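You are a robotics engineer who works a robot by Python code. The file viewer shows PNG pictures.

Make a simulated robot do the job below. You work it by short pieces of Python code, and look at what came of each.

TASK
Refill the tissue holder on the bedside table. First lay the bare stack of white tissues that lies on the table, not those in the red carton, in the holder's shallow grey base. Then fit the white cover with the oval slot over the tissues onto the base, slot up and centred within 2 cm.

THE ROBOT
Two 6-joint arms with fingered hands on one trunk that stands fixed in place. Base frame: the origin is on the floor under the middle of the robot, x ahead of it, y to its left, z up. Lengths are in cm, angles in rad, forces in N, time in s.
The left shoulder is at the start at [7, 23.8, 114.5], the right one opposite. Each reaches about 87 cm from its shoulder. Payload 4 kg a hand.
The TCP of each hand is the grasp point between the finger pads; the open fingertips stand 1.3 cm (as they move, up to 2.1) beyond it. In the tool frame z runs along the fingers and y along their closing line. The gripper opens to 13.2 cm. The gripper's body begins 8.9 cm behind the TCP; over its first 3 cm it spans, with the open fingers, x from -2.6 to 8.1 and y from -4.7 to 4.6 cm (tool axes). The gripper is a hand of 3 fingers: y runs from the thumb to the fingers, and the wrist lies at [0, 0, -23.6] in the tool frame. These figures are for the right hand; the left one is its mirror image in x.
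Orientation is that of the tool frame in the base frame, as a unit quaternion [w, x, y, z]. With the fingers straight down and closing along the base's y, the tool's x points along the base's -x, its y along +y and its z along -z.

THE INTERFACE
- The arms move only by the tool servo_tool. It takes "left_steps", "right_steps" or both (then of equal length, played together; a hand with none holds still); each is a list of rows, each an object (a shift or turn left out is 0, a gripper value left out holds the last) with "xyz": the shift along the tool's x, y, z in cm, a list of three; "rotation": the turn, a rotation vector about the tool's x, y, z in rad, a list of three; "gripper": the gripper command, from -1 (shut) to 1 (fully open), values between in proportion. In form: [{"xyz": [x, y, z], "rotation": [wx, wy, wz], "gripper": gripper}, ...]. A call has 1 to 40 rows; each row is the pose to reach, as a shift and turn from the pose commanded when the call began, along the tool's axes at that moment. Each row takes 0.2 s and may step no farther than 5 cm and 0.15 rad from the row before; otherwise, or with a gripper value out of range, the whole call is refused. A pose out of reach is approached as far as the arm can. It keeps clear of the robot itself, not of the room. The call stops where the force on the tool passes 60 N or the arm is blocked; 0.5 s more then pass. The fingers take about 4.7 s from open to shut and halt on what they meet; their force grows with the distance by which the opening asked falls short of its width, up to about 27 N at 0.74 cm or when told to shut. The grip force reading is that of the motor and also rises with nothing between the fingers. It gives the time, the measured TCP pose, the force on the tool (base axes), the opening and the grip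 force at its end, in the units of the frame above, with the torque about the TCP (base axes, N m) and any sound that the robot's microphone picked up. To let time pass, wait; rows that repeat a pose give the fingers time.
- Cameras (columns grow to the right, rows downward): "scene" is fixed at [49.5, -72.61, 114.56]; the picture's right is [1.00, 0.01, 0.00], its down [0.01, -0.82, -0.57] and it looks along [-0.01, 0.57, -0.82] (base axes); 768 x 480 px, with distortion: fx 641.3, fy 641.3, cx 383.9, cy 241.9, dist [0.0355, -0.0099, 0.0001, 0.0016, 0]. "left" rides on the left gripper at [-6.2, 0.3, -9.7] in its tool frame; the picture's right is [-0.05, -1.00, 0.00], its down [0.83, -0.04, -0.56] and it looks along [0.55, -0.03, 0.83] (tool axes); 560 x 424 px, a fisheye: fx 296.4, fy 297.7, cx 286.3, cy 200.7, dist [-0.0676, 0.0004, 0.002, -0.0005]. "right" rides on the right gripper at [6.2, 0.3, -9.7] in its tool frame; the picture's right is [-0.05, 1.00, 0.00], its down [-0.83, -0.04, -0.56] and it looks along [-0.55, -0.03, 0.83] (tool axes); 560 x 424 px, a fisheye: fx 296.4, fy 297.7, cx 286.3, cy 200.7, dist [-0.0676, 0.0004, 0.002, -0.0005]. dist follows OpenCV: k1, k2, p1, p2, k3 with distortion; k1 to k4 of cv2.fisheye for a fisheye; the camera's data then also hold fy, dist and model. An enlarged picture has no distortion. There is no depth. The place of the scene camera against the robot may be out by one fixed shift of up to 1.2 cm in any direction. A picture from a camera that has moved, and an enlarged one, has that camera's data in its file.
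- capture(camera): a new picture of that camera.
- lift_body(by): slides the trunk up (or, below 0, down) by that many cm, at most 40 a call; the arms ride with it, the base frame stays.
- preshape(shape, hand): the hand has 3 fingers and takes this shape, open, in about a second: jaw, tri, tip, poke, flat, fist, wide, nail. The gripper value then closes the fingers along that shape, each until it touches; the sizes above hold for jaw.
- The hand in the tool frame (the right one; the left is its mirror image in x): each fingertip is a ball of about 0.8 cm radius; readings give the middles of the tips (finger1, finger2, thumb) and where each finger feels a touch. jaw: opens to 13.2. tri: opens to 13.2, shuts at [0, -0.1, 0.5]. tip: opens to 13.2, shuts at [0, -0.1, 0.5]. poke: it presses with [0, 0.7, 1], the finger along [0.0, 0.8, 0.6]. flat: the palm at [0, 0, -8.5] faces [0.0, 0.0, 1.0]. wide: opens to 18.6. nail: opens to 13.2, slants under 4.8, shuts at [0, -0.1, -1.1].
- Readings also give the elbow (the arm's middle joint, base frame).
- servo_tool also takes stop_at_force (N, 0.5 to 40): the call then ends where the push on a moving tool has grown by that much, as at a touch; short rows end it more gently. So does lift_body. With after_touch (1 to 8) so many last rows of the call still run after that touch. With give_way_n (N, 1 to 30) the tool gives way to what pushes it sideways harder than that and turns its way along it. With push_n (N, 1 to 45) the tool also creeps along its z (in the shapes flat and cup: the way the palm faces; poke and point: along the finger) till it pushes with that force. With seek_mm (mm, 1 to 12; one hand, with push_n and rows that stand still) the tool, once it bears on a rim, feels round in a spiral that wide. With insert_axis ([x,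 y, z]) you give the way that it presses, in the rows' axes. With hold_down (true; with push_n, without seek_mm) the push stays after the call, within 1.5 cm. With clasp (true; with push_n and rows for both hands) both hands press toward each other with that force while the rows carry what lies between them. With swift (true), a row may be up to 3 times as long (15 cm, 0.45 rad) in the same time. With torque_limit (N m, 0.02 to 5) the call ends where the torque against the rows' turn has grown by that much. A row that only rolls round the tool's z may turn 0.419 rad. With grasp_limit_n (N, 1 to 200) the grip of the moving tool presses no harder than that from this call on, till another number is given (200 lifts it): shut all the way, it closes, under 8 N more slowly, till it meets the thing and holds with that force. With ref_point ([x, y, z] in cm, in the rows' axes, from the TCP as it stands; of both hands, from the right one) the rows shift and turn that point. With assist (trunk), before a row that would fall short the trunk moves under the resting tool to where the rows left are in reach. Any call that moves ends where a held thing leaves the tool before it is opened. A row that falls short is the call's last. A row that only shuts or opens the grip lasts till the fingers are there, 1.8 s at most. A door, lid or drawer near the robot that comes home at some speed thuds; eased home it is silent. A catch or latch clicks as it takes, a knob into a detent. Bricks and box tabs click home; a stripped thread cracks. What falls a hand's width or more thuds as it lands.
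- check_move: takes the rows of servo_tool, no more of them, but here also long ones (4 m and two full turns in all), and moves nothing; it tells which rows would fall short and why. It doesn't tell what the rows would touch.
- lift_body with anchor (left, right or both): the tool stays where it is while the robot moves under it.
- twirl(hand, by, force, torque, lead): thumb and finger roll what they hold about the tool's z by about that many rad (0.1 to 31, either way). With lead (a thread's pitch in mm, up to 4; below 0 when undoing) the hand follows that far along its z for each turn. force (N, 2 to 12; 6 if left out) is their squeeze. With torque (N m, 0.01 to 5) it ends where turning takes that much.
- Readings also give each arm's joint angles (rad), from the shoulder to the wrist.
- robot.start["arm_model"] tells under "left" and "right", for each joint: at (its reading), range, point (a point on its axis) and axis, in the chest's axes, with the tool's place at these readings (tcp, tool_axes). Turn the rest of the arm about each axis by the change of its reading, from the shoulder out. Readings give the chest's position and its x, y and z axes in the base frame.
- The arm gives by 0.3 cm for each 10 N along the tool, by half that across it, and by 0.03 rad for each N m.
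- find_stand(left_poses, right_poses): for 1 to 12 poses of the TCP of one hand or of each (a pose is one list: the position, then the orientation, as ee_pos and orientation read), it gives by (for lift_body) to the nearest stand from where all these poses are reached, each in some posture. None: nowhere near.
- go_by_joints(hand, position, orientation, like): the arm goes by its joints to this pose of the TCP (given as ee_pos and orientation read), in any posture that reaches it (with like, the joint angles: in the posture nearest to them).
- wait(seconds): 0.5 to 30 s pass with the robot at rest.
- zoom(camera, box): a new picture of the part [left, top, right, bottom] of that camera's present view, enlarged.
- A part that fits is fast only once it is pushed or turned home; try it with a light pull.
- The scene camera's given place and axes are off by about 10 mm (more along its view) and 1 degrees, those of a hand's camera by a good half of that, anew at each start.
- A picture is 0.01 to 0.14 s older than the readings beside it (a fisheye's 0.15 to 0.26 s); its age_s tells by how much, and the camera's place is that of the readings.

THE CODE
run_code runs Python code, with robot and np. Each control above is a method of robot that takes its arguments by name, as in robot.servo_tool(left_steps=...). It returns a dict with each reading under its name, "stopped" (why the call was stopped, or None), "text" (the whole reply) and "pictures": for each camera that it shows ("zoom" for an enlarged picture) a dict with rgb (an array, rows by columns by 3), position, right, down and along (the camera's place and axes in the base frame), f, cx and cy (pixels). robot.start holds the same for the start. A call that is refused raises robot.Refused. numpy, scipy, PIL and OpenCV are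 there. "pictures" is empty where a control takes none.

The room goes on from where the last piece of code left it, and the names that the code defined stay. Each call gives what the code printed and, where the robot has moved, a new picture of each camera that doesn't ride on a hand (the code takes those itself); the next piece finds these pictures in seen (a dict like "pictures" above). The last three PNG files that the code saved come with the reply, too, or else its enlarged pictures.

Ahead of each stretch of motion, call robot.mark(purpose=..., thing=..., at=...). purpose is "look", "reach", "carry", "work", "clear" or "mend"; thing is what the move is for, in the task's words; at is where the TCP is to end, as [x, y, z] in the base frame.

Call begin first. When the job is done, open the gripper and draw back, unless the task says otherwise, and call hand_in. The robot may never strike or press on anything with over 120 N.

Request:
begin()

```text
The code runs in /workdir/runs/start0.
time_s: 0.0
left_ee_pos: [32.9, 23.79, 69.6]
left_orientation: [0.001, 0.001, 1.0, -0.001]
left_wrist_force: [0.5, -0.3, -0.5]
left_ft_torque: [-0.01, -0.01, 0.03]
left_width: 13.18
left_gripper_force: 0.0
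left_shape: jaw
left_fingertips: [[-1.27, 7.42, 0.52], [1.23, 7.4, 0.47], [-0.03, -7.46, 0.36]]
left_joint angles: [-0.218, 0.0, 0.0, 2.231, 0.0, -2.011, 1.571]
left_elbow: [3.12, 23.78, 82.49]
right_ee_pos: [35.17, -37.57, 69.85]
right_orientation: [-0.001, 0.0, 1.0, 0.0]
right_wrist_force: [0.1, 0.4, -1.1]
right_ft_torque: [0.03, 0.0, -0.02]
right_width: 13.19
right_gripper_force: 0.0
right_shape: jaw
right_fingertips: [[1.2, 7.41, 0.52], [-1.17, 7.42, 0.53], [0.01, -7.41, 0.46]]
right_joint angles: [-0.236, 0.782, 0.0, 2.068, 0.763, -1.696, -1.225]
right_elbow: [4.57, -46.33, 91.71]
trunk travel left (down, up): [-59.1, 34.9]
chest position: [0.07, -0.17, 114.59]
chest axes: [[1.0, 0.0, -0.0012], [0.0, 1.0, 0.0007], [0.0012, -0.0007, 1.0]]
at 0 s; pictures: scene
```

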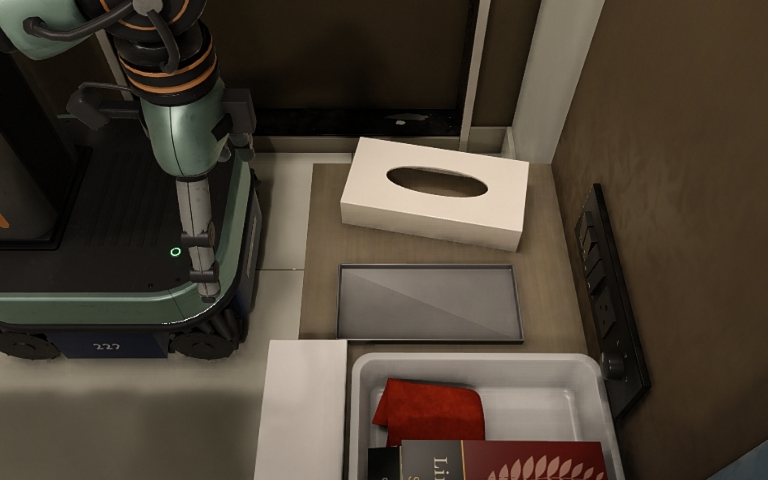

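```python
from PIL import Image
import cv2, json
print(robot.start.keys())
print(robot.start['arm_model'])
P=robot.start['pictures']
for k,v in P.items():
    print(k,{a:b for a,b in v.items() if a!='rgb'})
caps={}
for c in ['scene','left','right']:
    r=robot.capture(camera=c)
    p=r['pictures'][c]; caps[c]=p
    print(c,{a:b for a,b in p.items() if a!='rgb'})
    Image.fromarray(p['rgb']).resize((p['rgb'].shape[1]*2,p['rgb'].shape[0]*2),Image.LANCZOS).save(f'{c}0.png')
```

```text
dict_keys(['stopped', 'text', 'time_s', 'left_ee_pos', 'left_orientation', 'left_wrist_force', 'left_ft_torque', 'left_width', 'left_gripper_force', 'left_shape', 'left_fingertips', 'left_joint angles', 'left_elbow', 'right_ee_pos', 'right_orientation', 'right_wrist_force', 'right_ft_torque', 'right_width', 'right_gripper_force', 'right_shape', 'right_fingertips', 'right_joint angles', 'right_elbow', 'trunk travel left (down, up)', 'chest position', 'chest axes', 'pictures', 'arm_model'])
{'left': {'at': [-0.21852, 0.00017, 0.0, 2.23088, 0.00017, -2.0101, 1.5708], 'range': [[-1.15192, 2.96706], [-0.40143, 2.56563], [0.0, 0.0], [0.03491, 2.51327], [-2.86234, 2.86234], [-2.00713, 2.00713], [-3.00197, 3.00197]], 'point': [[6.87, 16.87, 0.04], [6.87, 23.85, 0.03], [4.79, 23.85, -9.36], [2.88, 23.83, -31.91], [13.28, 23.83, -30.29], [32.66, 23.84, -21.1], [32.68, 23.83, -26.6]], 'axis': [[0.0, -1.0, 0.0007], [0.9765, -0.0002, -0.2157], [0.0, 0.0, 0.0], [0.0, -1.0, 0.0005], [-0.9036, -0.0002, -0.4284], [-0.0001, -1.0, 0.0007], [-0.0035, 0.0007, 1.0]], 'slides': [False, False, False, False, False, False, False], 'tcp': [32.74, 23.82, -44.74], 'tool_axes': [[-1.0, 0.0, -0.0035], [0.0, 1.0, -0.0007], [0.0035, -0.0007, -1.0]]}, 'right': {'at': [-0.2351, 0.78208, 0.0, 2.06891, 0.76271, -1.69646, -1.2254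], 'range': [[-1.15192, 2.96706], [-0.40143, 2.56563], [0.0, 0.0], [0.03491, 2.51327], [-2.86234, 2.86234], [-2.00713, 2.00713], [-3.00197, 3.00197]], 'point': [[6.87, -16.7, 0.06], [6.87, -23.68, 0.07], [5.29, -30.47, -6.56], [4.51, -46.29, -22.73], [14.89, -44.75, -23.6], [34.9, -37.52, -20.9], [34.91, -37.53, -26.4]], 'axis': [[0.0, -1.0, 0.0007], [-0.9728, 0.0002, 0.2317], [0.0, 0.0, 0.0], [0.1633, -0.7089, 0.6861], [0.9331, 0.3368, 0.1258], [0.3394, -0.9406, 0.0011], [0.0008, -0.0009, -1.0]], 'slides': [False, False, False, False, False, False, False], 'tcp': [34.92, -37.54, -44.54], 'tool_axes': [[-1.0, -0.0008, -0.0008], [-0.0008, 1.0, -0.0009], [0.0008, -0.0009, -1.0]]}}
scene {'position': array([ 49.5 , -72.61, 114.56]), 'right': array([0.9999, 0.0117, 0.    ]), 'down': array([ 0.0096, -0.8188, -0.5741]), 'along': array([-0.0067,  0.574 , -0.8188]), 'f': 641.3, 'cx': 383.9, 'cy': 241.9, 'fy': 641.3, 'dist': array([ 0.0355, -0.0099,  0.0001,  0.0016,  0.    ]), 'model': 'radial', 'age_s': 0.095}
right {'position': array([ 28.93, -37.24,  79.51]), 'right': array([5.190e-02, 9.987e-01, 1.000e-04]), 'down': array([ 0.8321, -0.0434,  0.5529]), 'along': array([ 0.5522, -0.0287, -0.8332]), 'f': 296.4, 'cx': 286.3, 'cy': 200.7, 'fy': 297.7, 'dist': array([-0.0676,  0.0004,  0.002 , -0.0005]), 'model': 'fisheye', 'age_s': 0.193}
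left {'position': array([39.33, 23.97, 79.38]), 'right': array([ 0.0519, -0.9987, -0.001 ]), 'down': array([-0.8315, -0.0438,  0.5538]), 'along': array([-0.5531, -0.0279, -0.8327]), 'f': 296.4, 'cx': 286.3, 'cy': 200.7, 'fy': 297.7, 'dist': array([-0.0676,  0.0004,  0.002 , -0.0005]), 'model': 'fisheye', 'age_s': 0.183}
scene {'position': array([ 49.5 , -72.61, 114.56]), 'right': array([0.9999, 0.0117, 0.    ]), 'down': array([ 0.0096, -0.8188, -0.5741]), 'along': array([-0.0067,  0.574 , -0.8188]), 'f': 641.3, 'cx': 383.9, 'cy': 241.9, 'fy': 641.3, 'dist': array([ 0.0355, -0.0099,  0.0001,  0.0016,  0.    ]), 'model': 'radial', 'age_s': 0.095}
left {'position': array([39.33, 23.97, 79.38]), 'right': array([ 0.0519, -0.9987, -0.001 ]), 'down': array([-0.8315, -0.0438,  0.5538]), 'along': array([-0.5531, -0.0279, -0.8327]), 'f': 296.4, 'cx': 286.3, 'cy': 200.7, 'fy': 297.7, 'dist': array([-0.0676,  0.0004,  0.002 , -0.0005]), 'model': 'fisheye', 'age_s': 0.183}
right {'position': array([ 28.93, -37.24,  79.51]), 'right': array([5.190e-02, 9.987e-01, 1.000e-04]), 'down': array([ 0.8321, -0.0434,  0.5529]), 'along': array([ 0.5522, -0.0287, -0.8332]), 'f': 296.4, 'cx': 286.3, 'cy': 200.7, 'fy': 297.7, 'dist': array([-0.0676,  0.0004,  0.002 , -0.0005]), 'model': 'fisheye', 'age_s': 0.193}
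at 0 s; pictures: scene0.png, left0.png, right0.png
```

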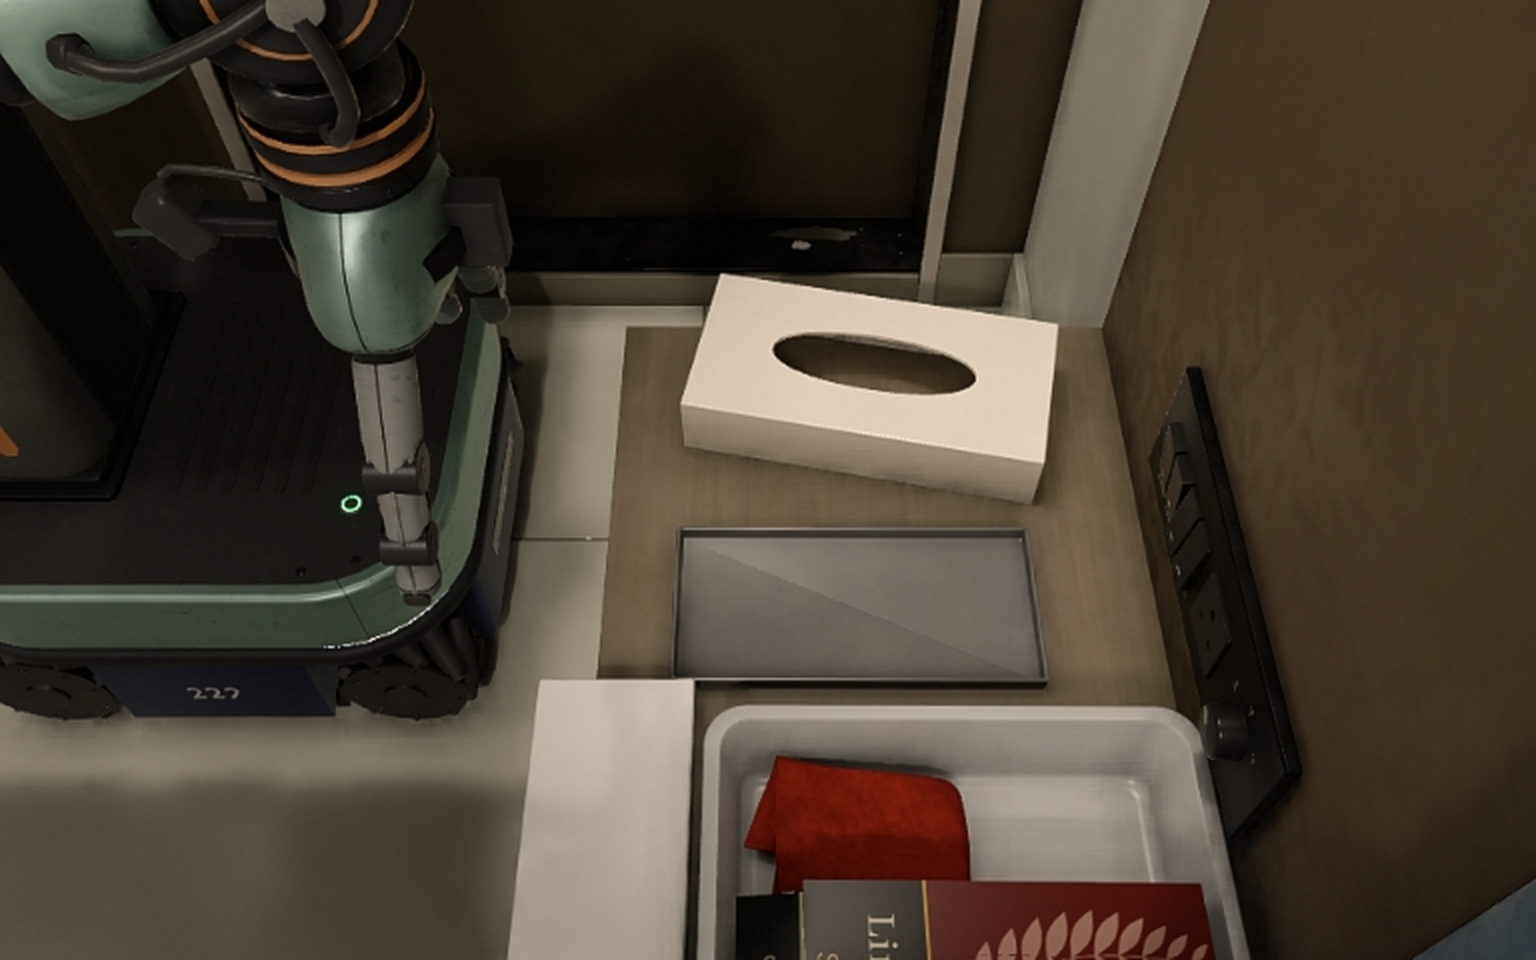

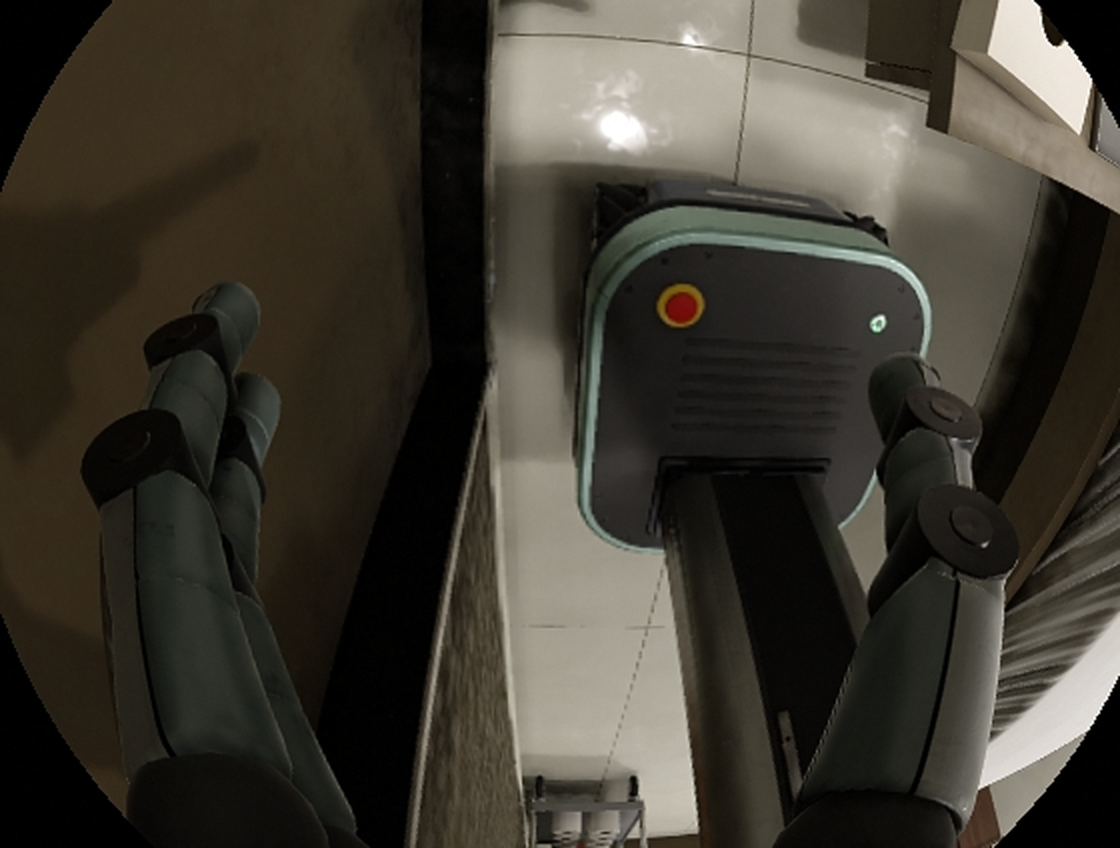

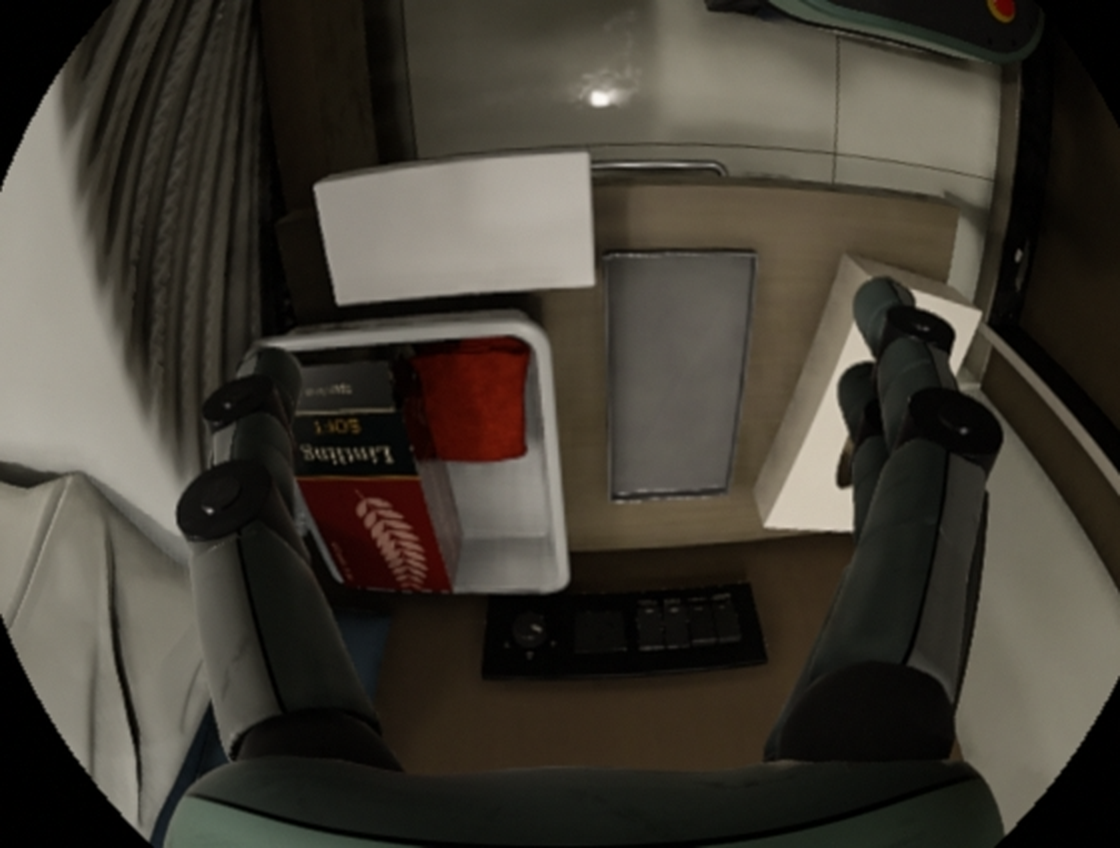

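```python
def ray(p,u,v):
    f=p['f']; fy=p.get('fy',f)
    K=np.array([[f,0,p['cx']],[0,fy,p['cy']],[0,0,1.]])
    pt=np.array([[[u,v]]],float)
    m=p.get('model')
    if m=='fisheye':
        n=cv2.fisheye.undistortPoints(pt,K,np.array(p['dist'],float))[0,0]
    elif m=='radial':
        n=cv2.undistortPoints(pt,K,np.array(p['dist'],float))[0,0]
    else:
        n=np.array([(u-p['cx'])/f,(v-p['cy'])/fy])
    d=n[0]*np.array(p['right'])+n[1]*np.array(p['down'])+np.array(p['along'])
    return np.array(p['position'],float),d/np.linalg.norm(d)
def proj(p,X):
    X=np.atleast_2d(np.array(X,float))-np.array(p['position'])
    R=np.array([p['right'],p['down'],p['along']])
    c=X@R.T
    f=p['f']; fy=p.get('fy',f)
    K=np.array([[f,0,p['cx']],[0,fy,p['cy']],[0,0,1.]])
    m=p.get('model')
    if m=='fisheye':
        r=np.hypot(c[:,0],c[:,1]); th=np.arctan2(r,c[:,2]); k=p['dist']
        td=th*(1+k[0]*th**2+k[1]*th**4+k[2]*th**6+k[3]*th**8)
        return np.stack([f*td*c[:,0]/r+p['cx'],fy*td*c[:,1]/r+p['cy']],1)
    d=np.array(p['dist'],float) if m=='radial' else np.zeros(5)
    return cv2.projectPoints(c,np.zeros(3),np.zeros(3),K,d)[0][:,0]
def tri(obs):
    A=np.zeros((3,3));b=np.zeros(3);rs=[]
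    for p,u,v in obs:
        o,d=ray(p,u,v);M=np.eye(3)-np.outer(d,d);A+=M;b+=M@o;rs.append((o,M))
    X=np.linalg.solve(A,b)
    return X,[round(float(np.linalg.norm(M@(X-o))),2) for o,M in rs]
def onz(p,u,v,z):
    o,d=ray(p,u,v); return o+d*(z-o[2])/d[2]
def zoom(cam,box,name):
    r=robot.zoom(camera=cam,box=box); p=r['pictures']['zoom']
    Image.fromarray(p['rgb']).save(name+'.png')
    print(name,p['rgb'].shape,{a:b for a,b in p.items() if a!='rgb'})
    return p
np.set_printoptions(precision=2,suppress=True)
z1=zoom('scene',[290,120,590,360],'z1')
z2=zoom('scene',[230,300,450,480],'z2')
z3=zoom('right',[130,50,400,270],'z3')
```

```text
z1 (480, 768, 3) {'position': array([ 49.5 , -72.61, 114.56]), 'right': array([1.  , 0.01, 0.  ]), 'down': array([ 0.01, -0.82, -0.57]), 'along': array([-0.01,  0.57, -0.82]), 'f': 1284.8, 'cx': 272.5, 'cy': 243.7, 'age_s': 0.095}
z2 (480, 768, 3) {'position': array([ 49.5 , -72.61, 114.56]), 'right': array([1.  , 0.01, 0.  ]), 'down': array([ 0.01, -0.82, -0.57]), 'along': array([-0.01,  0.57, -0.82]), 'f': 1719.8, 'cx': 501.5, 'cy': -155.7, 'age_s': 0.095}
z3 (560, 560, 3) {'position': array([ 28.93, -37.24,  79.51]), 'right': array([0.05, 1.  , 0.  ]), 'down': array([ 0.83, -0.04,  0.55]), 'along': array([ 0.55, -0.03, -0.83]), 'f': 487.4, 'cx': 334.3, 'cy': 374.4, 'age_s': 0.193}
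at 0 s; pictures: z1.png, z2.png, z3.png
```

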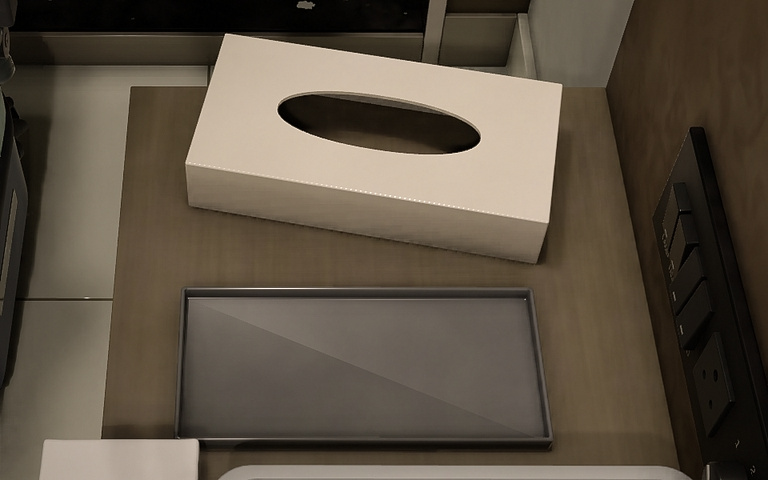

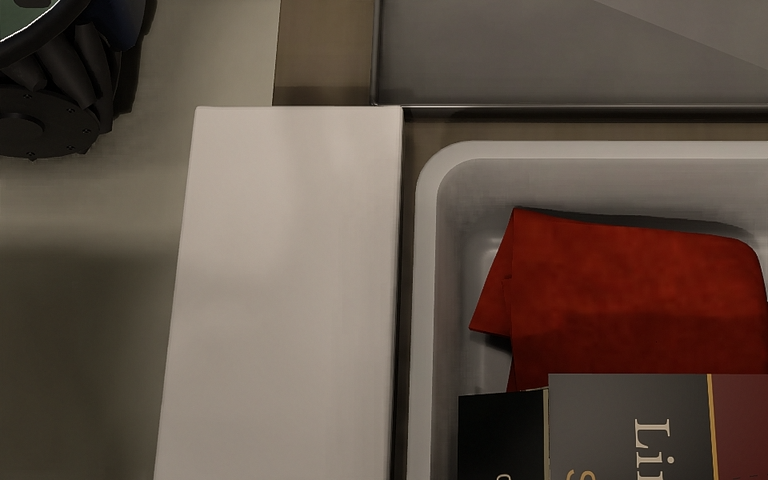

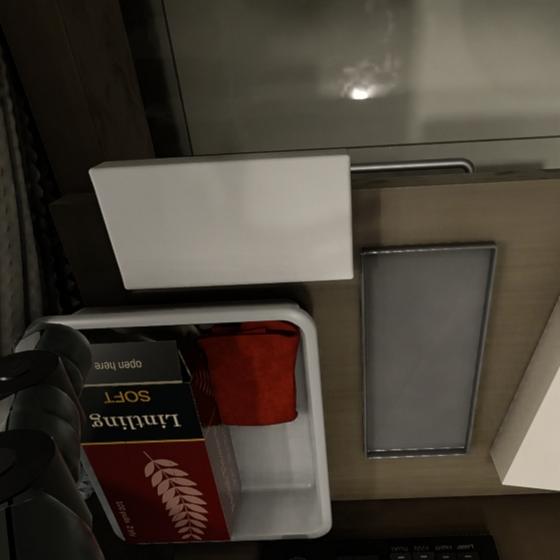

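```python
S=caps['scene'];Rr=caps['right'];L=caps['left']
for n,o in {
 'base-x-y':[(z1,176,437),(z3,362,250)],
 'base-x+y':[(z1,182,288),(z3,496,243)],
 'base+x-y':[(z1,552,440),(z3,365,457)],
 'base+x+y':[(z1,531,289),(z3,467,455)],
 'stack-x+y':[(z2,196,107),(z3,349,155)],
 'stack+x+y':[(z2,402,107),(z3,353,278)],
 'cover top +x-y':[(z1,549,222),(z3,503,485)],
 'cover bot +x-y':[(z1,537,263),(z3,491,455)],
 'cover bot -x-y':[(z1,189,205),(Rr,843/2,255/2),(L,952/2,47/2)],
 'cover bot -x-y b':[(z1,189,205),(Rr,843/2,255/2)],
 'cover top -x+y':[(z1,225,34),(Rr,981/2,309/2)],
 'table -x+y':[(z1,131,87),(Rr,958/2,205/2)],
 'table -x+y L':[(z1,131,87),(Rr,958/2,205/2),(L,949/2,133/2)],
}.items():
    print(n,*tri(o))
z4=zoom('right',[145,55,315,175],'z4')
z5=zoom('right',[290,100,510,290],'z5')
z6=zoom('left',[420,0,560,130],'z6')
```

```text
base-x-y [ 42.85 -35.62  40.06] [0.05, 0.05]
base-x+y [ 42.67 -24.7   40.64] [0.12, 0.12]
base+x-y [ 66.88 -35.55  39.52] [0.32, 0.32]
base+x+y [ 66.63 -24.39  40.09] [0.33, 0.33]
stack-x+y [ 35.   -36.64  41.87] [0.21, 0.21]
stack+x+y [ 44.48 -36.56  41.77] [0.07, 0.07]
cover top +x-y [ 67.58 -21.38  43.78] [0.35, 0.35]
cover bot +x-y [ 67.54 -21.5   39.19] [0.24, 0.24]
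cover bot -x-y [ 45.51 -11.52  31.52] [3.49, 1.52, 3.01]
cover bot -x-y b [ 42.8  -17.47  40.46] [0.12, 0.12]
cover top -x+y [45.12 -5.03 44.67] [0.42, 0.42]
table -x+y [37.78 -6.46 40.47] [0.31, 0.31]
table -x+y L [38.36 -5.54 39.38] [0.75, 0.53, 1.05]
z4 (560, 560, 3) {'position': array([ 28.93, -37.24,  79.51]), 'right': array([0.05, 1.  , 0.  ]), 'down': array([ 0.83, -0.04,  0.55]), 'along': array([ 0.55, -0.03, -0.83]), 'f': 795.4, 'cx': 473.8, 'cy': 557.7, 'age_s': 0.193}
z5 (560, 560, 3) {'position': array([ 28.93, -37.24,  79.51]), 'right': array([0.05, 1.  , 0.  ]), 'down': array([ 0.83, -0.04,  0.55]), 'along': array([ 0.55, -0.03, -0.83]), 'f': 523.0, 'cx': -6.8, 'cy': 296.1, 'age_s': 0.193}
z6 (560, 560, 3) {'position': array([39.33, 23.97, 79.38]), 'right': array([ 0.05, -1.  , -0.  ]), 'down': array([-0.83, -0.04,  0.55]), 'along': array([-0.55, -0.03, -0.83]), 'f': 298.1, 'cx': -79.5, 'cy': 639.1, 'age_s': 0.183}
at 0 s; pictures: z4.png, z5.png, z6.png
```

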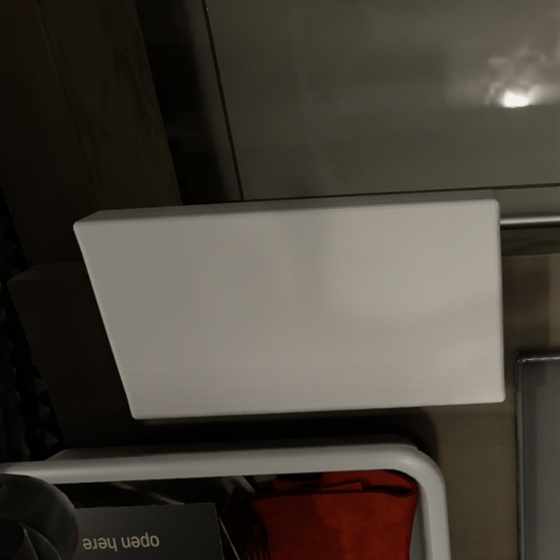

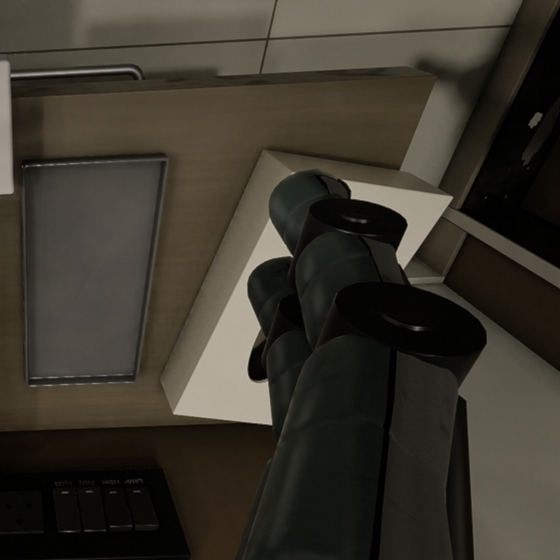

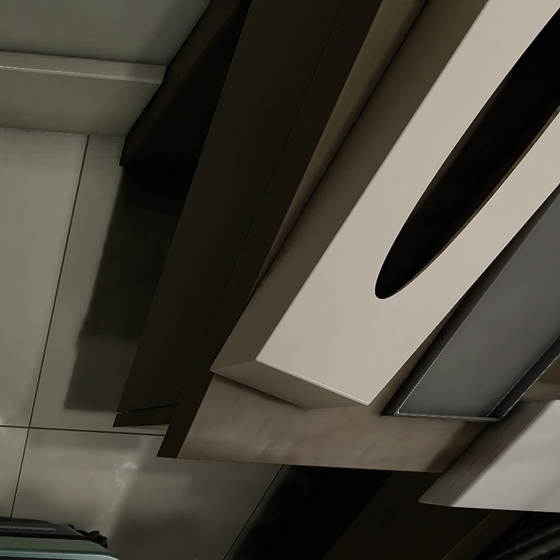

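```python
def crop(p,box,name,s=4,gain=1.0,pts=None,gamma=1.0):
    from PIL import ImageDraw
    l,t,r,b=box
    a=p['rgb'].astype(float)/255
    a=np.clip((a**gamma)*gain,0,1)
    im=Image.fromarray((a*255).astype(np.uint8)).crop(box).resize(((r-l)*s,(b-t)*s),Image.BICUBIC)
    d=ImageDraw.Draw(im)
    step=20 if s>=3 else 50
    for u in range((l//step+1)*step,r,step):
        x=(u-l+0.5)*s; d.line([x,0,x,8],fill=(0,255,0)); d.text((x+2,8),str(u),fill=(0,255,0))
    for v in range((t//step+1)*step,b,step):
        y=(v-t+0.5)*s; d.line([0,y,8,y],fill=(0,255,0)); d.text((10,y-5),str(v),fill=(0,255,0))
    if pts is not None:
        for u,v in pts:
            x=(u-l+0.5)*s;y=(v-t+0.5)*s; d.ellipse([x-3,y-3,x+3,y+3],outline=(255,0,0))
    im.save(name+'.png')
crop(z6,(150,330,560,540),'c1',s=4,gamma=0.7)
crop(z4,(0,170,560,480),'c2',s=3,gamma=0.6)
crop(z5,(0,50,480,450),'c3',s=3,gamma=0.7)
```

```text
at 0 s; pictures: c1.png, c2.png, c3.png
```

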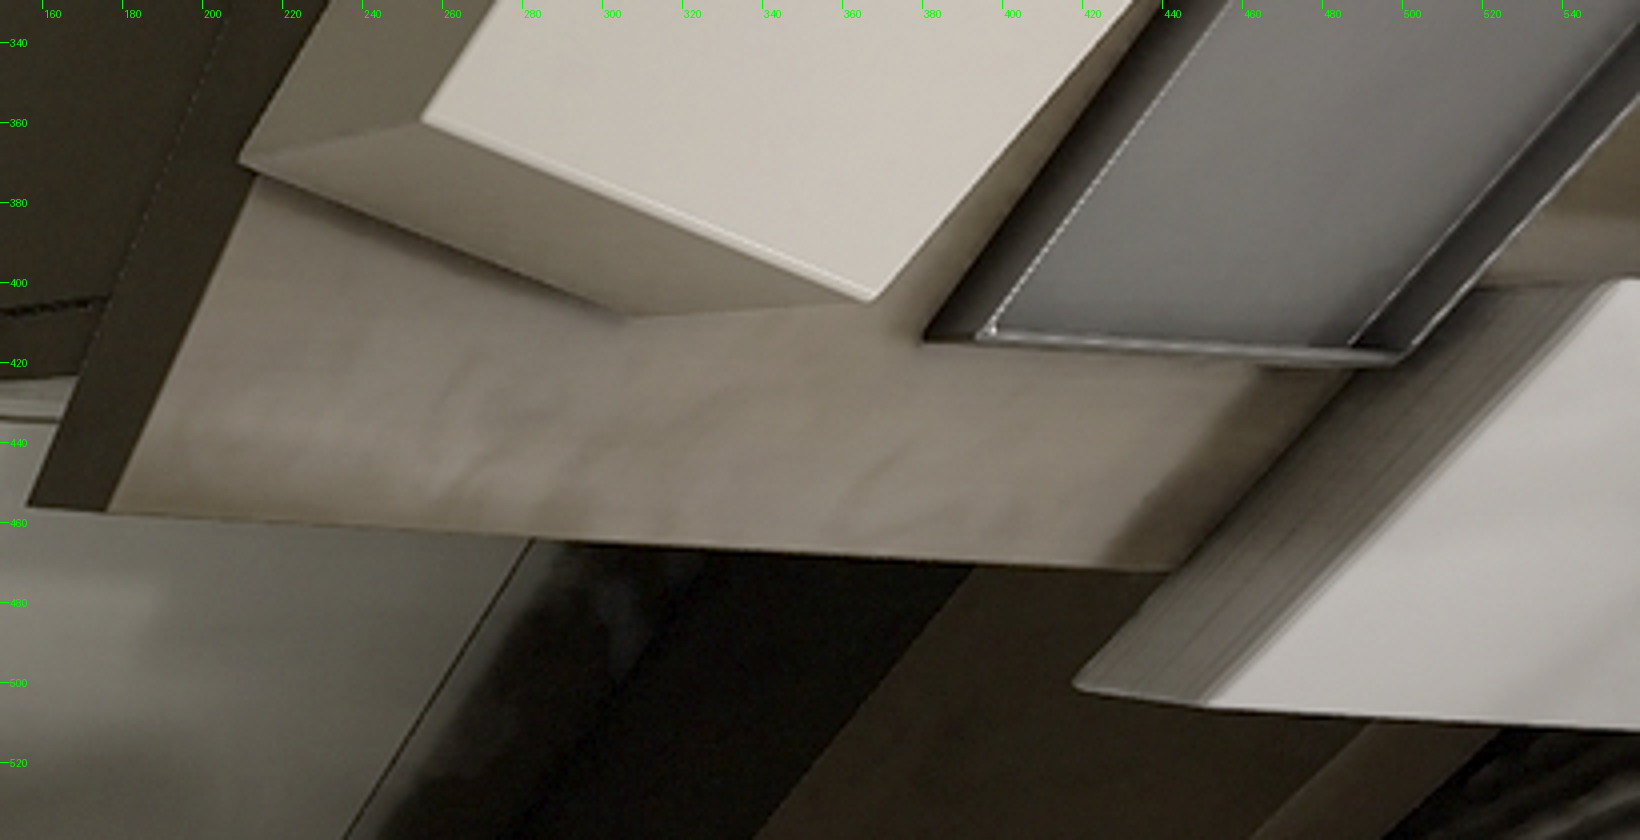

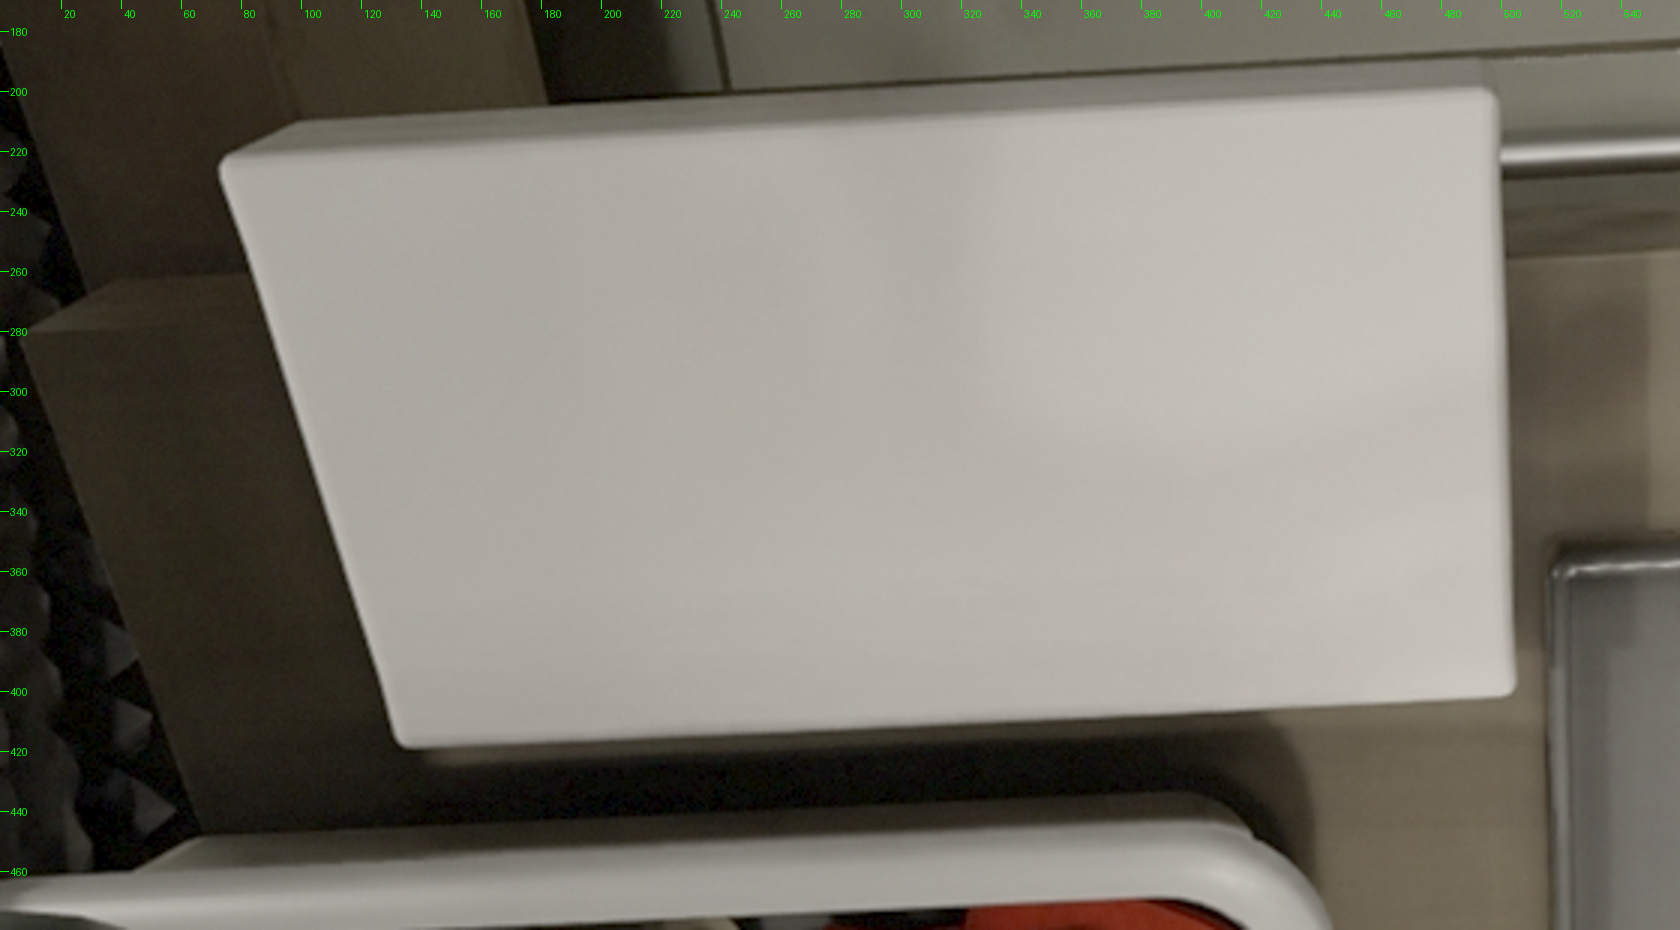

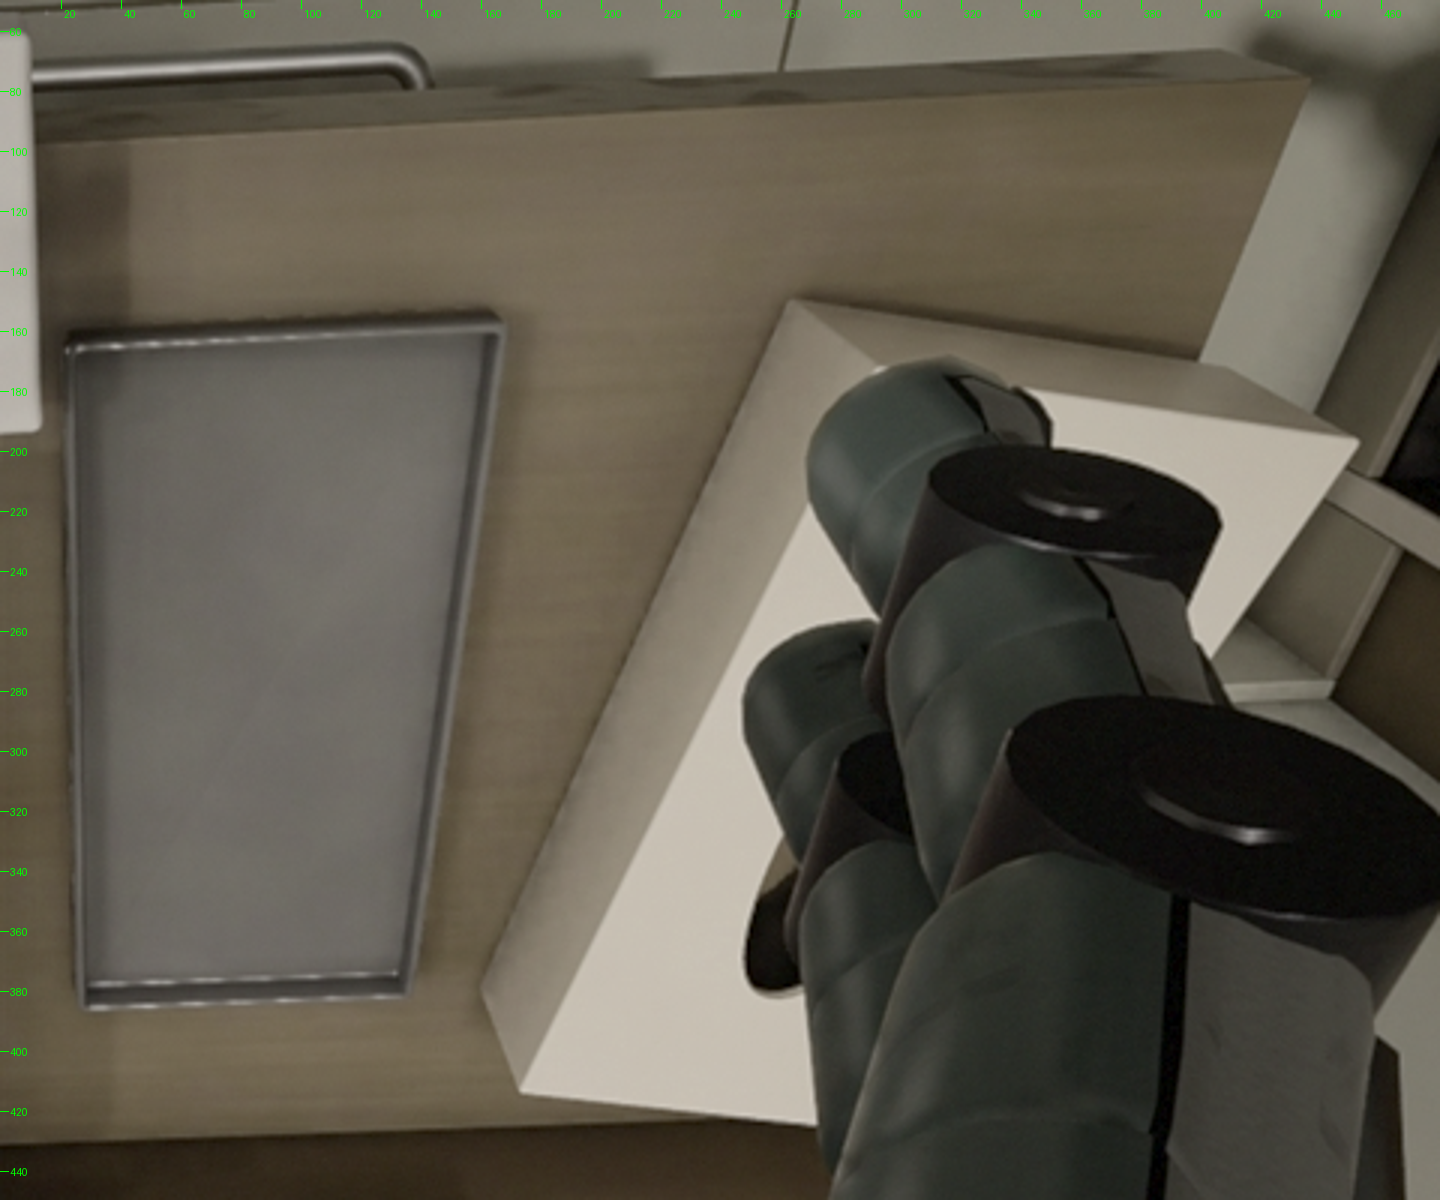

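```python
crop(z1,(110,20,630,280),'c1',s=3,gamma=0.8)
crop(z1,(30,270,580,470),'c2',s=3,gamma=0.7)
z7=zoom('scene',[120,170,300,320],'z7')
```

```text
z7 (480, 768, 3) {'position': array([ 49.5 , -72.61, 114.56]), 'right': array([1.  , 0.01, 0.  ]), 'down': array([ 0.01, -0.82, -0.57]), 'along': array([-0.01,  0.57, -0.82]), 'f': 2054.1, 'cx': 939.2, 'cy': 230.1, 'age_s': 0.095}
at 0 s; pictures: c1.png, c2.png, z7.png
```

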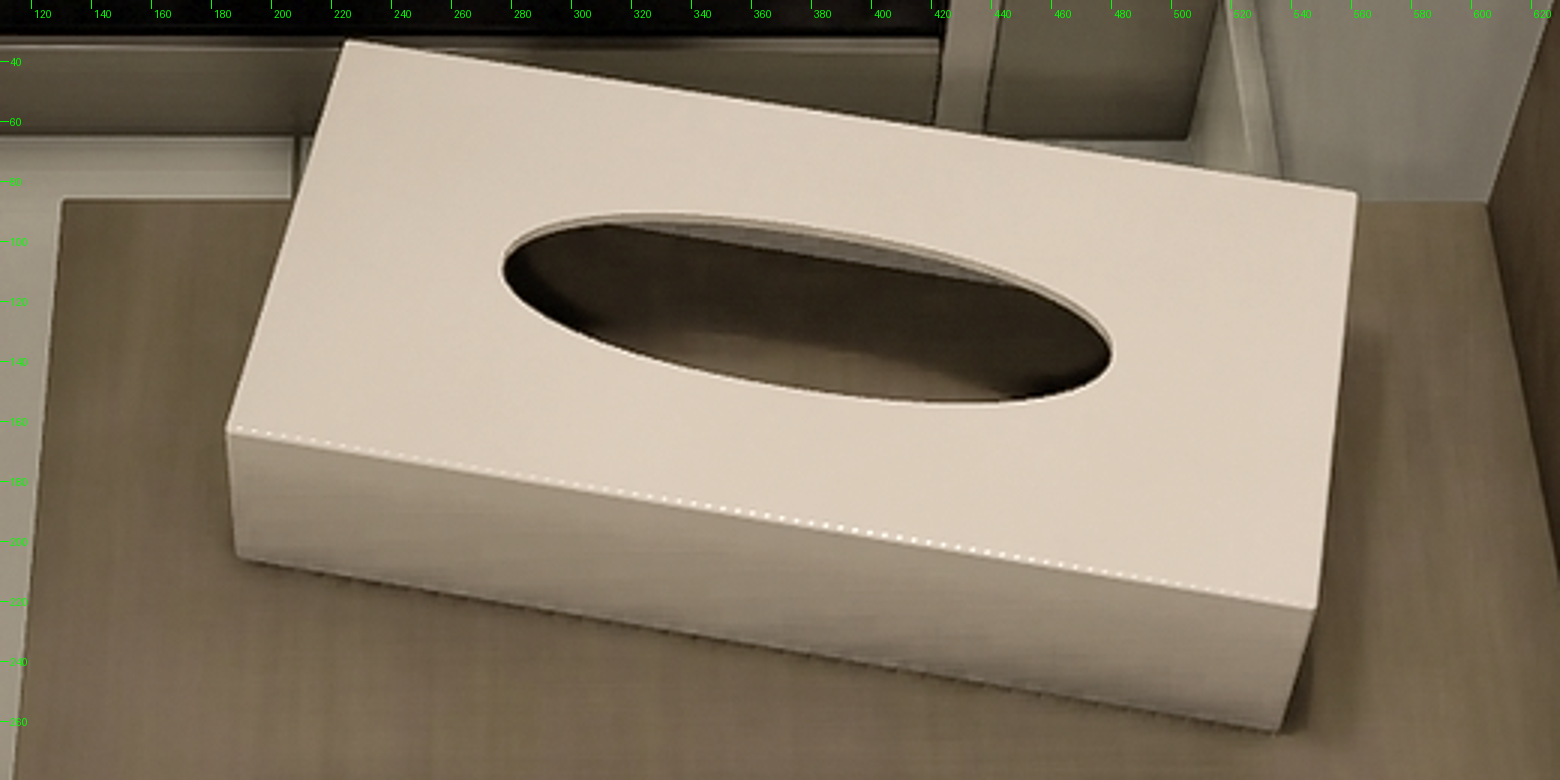

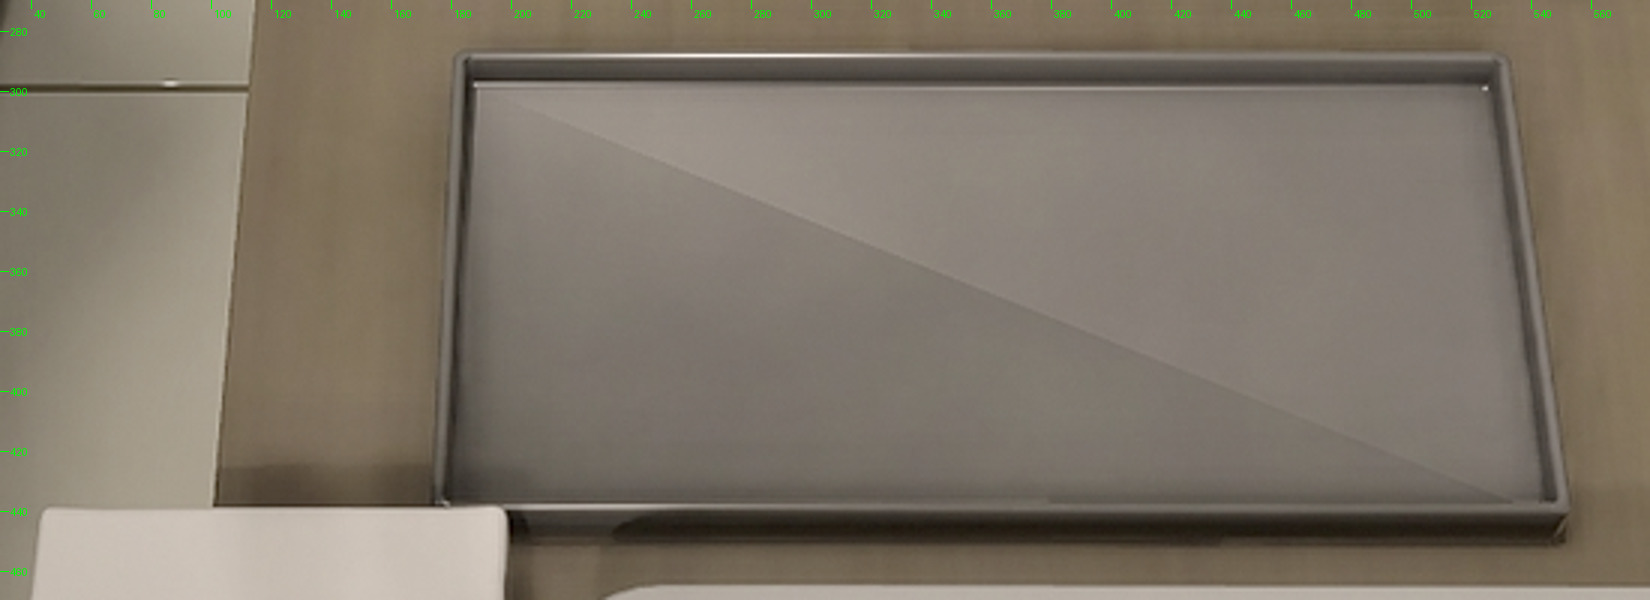

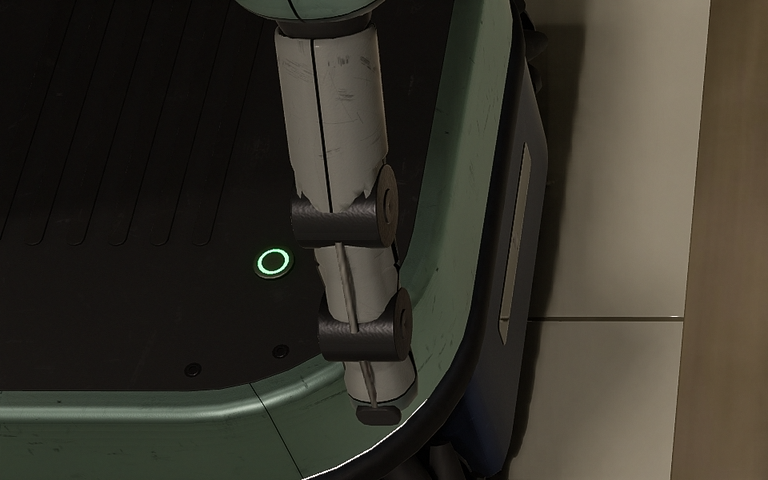

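```python
from scipy.spatial.transform import Rotation as Rot
from scipy.optimize import least_squares
def q2R(q): return Rot.from_quat([q[1],q[2],q[3],q[0]]).as_matrix()
def R2q(R):
    q=Rot.from_matrix(R).as_quat(); return [float(q[3]),float(q[0]),float(q[1]),float(q[2])]
def corr(p,c):
    # correction c in the camera's own axes
    R=np.array([p['right'],p['down'],p['along']]).T
    q=dict(p); R2=R@Rot.from_rotvec(c[3:]).as_matrix()
    q['position']=np.array(p['position'])+R@c[:3]
    q['right'],q['down'],q['along']=R2.T
    return q
def corner(b,zt,sx,sy,top):
    cx,cy,yaw,Lx,Ly,h=b
    c,s=np.cos(yaw),np.sin(yaw)
    x,y=sx*Lx/2,sy*Ly/2
    return np.array([cx+c*x-s*y,cy+s*x+c*y,zt+h*top])
OBS=[
('s',z1,'cover',-1,1,1,224.5,32.7),('s',z1,'cover',1,1,1,562,83.7),('s',z1,'cover',1,-1,1,548.3,222.3),('s',z1,'cover',-1,-1,1,184.7,163),
('s',z1,'cover',-1,-1,0,188,205),('s',z1,'cover',1,-1,0,536,263.7),
('s',z1,'base',-1,1,1,180.7,286.7),('s',z1,'base',1,1,1,532,288),('s',z1,'base',1,-1,1,553,440),('s',z1,'base',-1,-1,1,174.3,439),('s',z1,'base',1,-1,0,551,450),
('s',z1,'stack',-1,1,1,43.5,438.5),('s',z1,'stack',1,1,1,198.7,438.5),
('r',z5,'base',-1,-1,1,21,163.5),('r',z5,'base',-1,1,1,168.3,156),('r',z5,'base',1,1,1,137,381.7),('r',z5,'base',1,-1,1,26,386.3),
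('r',z5,'cover',-1,-1,0,262.7,149),('r',z5,'cover',-1,1,0,408,171.5),('r',z5,'cover',-1,1,1,453,196),('r',z5,'cover',1,-1,0,160,380),('r',z5,'cover',1,-1,1,173,413.7),
('r',z4,'stack',-1,-1,1,71.5,223.5),('r',z4,'stack',1,-1,1,132,419.3),('r',z4,'stack',1,1,1,505.3,400.7),('r',z4,'stack',-1,1,1,498.7,198.7),('r',z4,'stack',-1,-1,0,98,210),('r',z4,'stack',-1,1,0,495.5,188.5),
('l',z6,'cover',-1,1,0,208.8,369.5),('l',z6,'cover',-1,1,1,254.3,360),('l',z6,'cover',-1,-1,1,367.5,405),('l',z6,'cover',-1,-1,0,306,409),
('l',z6,'base',-1,1,0,380,414.5),('l',z6,'base',-1,1,1,392.5,414.5),('l',z6,'base',-1,-1,1,499.5,420.3),
('l',z6,'stack',-1,1,0,416.5,501.5),('l',z6,'stack',-1,1,1,449.5,506),('l',z6,'stack',1,1,1,553,399),
]
OBSL=[('s',z2,'stack',(-1,1,1),(-1,-1,1),154.5,478),('s',z2,'stack',(1,1,1),(1,-1,1),391,478)]
PTS=[('tab',[('s',z1,130.3,86),('r',z5,436,75.7),('l',z6,176,457)]),
     ('led',[('s',z7,273,262),('l',L,438.8,161.3)])]
st=robot.start
Rt=q2R(st['right_orientation']); pt=np.array(st['right_ee_pos'])
tips=[pt+Rt@np.array(t) for t in st['right_fingertips']]
print('thumb in z7',proj(z7,tips[2]),'tips in z5',proj(z5,tips[:2]),'in R',proj(Rr,tips)*2)
def unpack(x):
    return dict(s=x[0:6],r=x[6:12],l=x[12:18]),x[18],dict(cover=x[19:25],base=x[25:31],stack=x[31:37]),x[37:39],x[39:42]
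def res(x):
    C,zt,B,tab,led=unpack(x); r=[]
    for c,p,n,sx,sy,t,u,v in OBS:
        sg=0.8 if c!='l' else 2.0
        r+=list((proj(corr(p,C[c]),corner(B[n],zt,sx,sy,t))[0]-[u,v])/sg)
    for c,p,n,a,b,u,v in OBSL:
        A,Bq=proj(corr(p,C[c]),[corner(B[n],zt,*a),corner(B[n],zt,*b)])
        d=(Bq-A)/np.linalg.norm(Bq-A); r.append((d[0]*(v-A[1])-d[1]*(u-A[0]))/1.0)
    for n,os in PTS:
        X=np.r_[tab,zt] if n=='tab' else led
        for c,p,u,v in os: r+=list((proj(corr(p,C[c]),X)[0]-[u,v])/1.2)
    r+=list((proj(corr(z7,C['s']),tips[2])[0]-[381,385])/8)
    r+=list(C['s'][:3]/[0.9,0.9,1.2])+list(C['s'][3:]/0.012)
    for k in 'rl': r+=list(C[k][:3]/0.35)+list(C[k][3:]/0.007)
    return np.array(r)
x0=np.r_[np.zeros(18),39.5, 56,-13,-0.16,25,12.5,5, 55,-30,0,24,11,1, 39.7,-47,0,9.5,21,2.5, 38,-6, 20,-20,25]
sol=least_squares(res,x0); C,zt,B,tab,led=unpack(sol.x)
np.set_printoptions(precision=3,suppress=True)
print(sol.cost,C,zt,B,tab,led,sep='\n')
sd=np.sqrt(np.diag(np.linalg.inv(sol.jac.T@sol.jac)));print(sd[18:])
print(np.round(sol.fun,1))
```

```text
thumb in z7 [[395.37 353.13]] tips in z5 [[339.9  213.74]
 [308.53 305.48]] in R [[909.26 321.08]
 [887.83 410.81]
 [253.44 398.1 ]]
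20.51280461258652
{'s': array([-0.657, -0.47 ,  1.767, -0.002,  0.013,  0.008]), 'r': array([ 0.24 ,  0.427, -0.606, -0.005,  0.003,  0.   ]), 'l': array([-0.061,  0.129,  0.42 , -0.007, -0.006,  0.003])}
39.522791809719706
{'cover': array([ 56.779, -12.675,  -0.202,  24.818,  12.509,   4.924]), 'base': array([ 55.041, -29.731,  -0.001,  23.68 ,  11.355,   1.197]), 'stack': array([ 40.136, -45.649,   0.001,   9.431,  19.03 ,   2.924])}
[38.529 -4.864]
[ 14.932 -11.465  24.873]
[0.337 0.265 0.247 0.005 0.179 0.092 0.065 0.249 0.224 0.005 0.184 0.088
 0.068 0.195 0.252 0.004 0.077 0.159 0.071 0.226 0.266 0.301 0.327 0.522]
[ 0.4 -0.   0.2  0.2  0.5 -0.2  0.  -0.5  0.2  0.7 -0.3 -0.   0.3  0.5
  0.1 -0.3  0.5  0.6 -0.6  1.3 -1.4 -1.3  0.2 -0.1  0.1 -0.3  0.6  0.4
  0.2  0.8 -0.4  1.  -0.2  0.6 -0.2 -0.5  0.3  0.  -0.4 -0.4 -0.3 -1.1
  0.4  0.4  0.  -0.4  1.1 -0.2 -0.8 -0.  -0.6  0.6 -1.1  0.5  1.2 -0.9
 -0.4  0.3 -0.3 -0.4 -0.8 -0.1  1.   0.1 -1.1  0.4  0.   0.  -0.6  0.4
 -0.3 -0.1  0.9 -0.1  0.6  0.2  0.3 -0.2 -0.  -0.4  0.2 -0.1  0.7  0.1
 -0.1 -0.   0.1 -0.4 -0.7 -0.9 -0.7 -0.5  1.5 -0.2  1.1  0.7  0.7  1.2
 -1.7 -0.7  0.5  0.  -0.2  0.4  1.2 -1.  -0.8  0.4]
at 0 s; pictures: none, as the robot has not moved
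```

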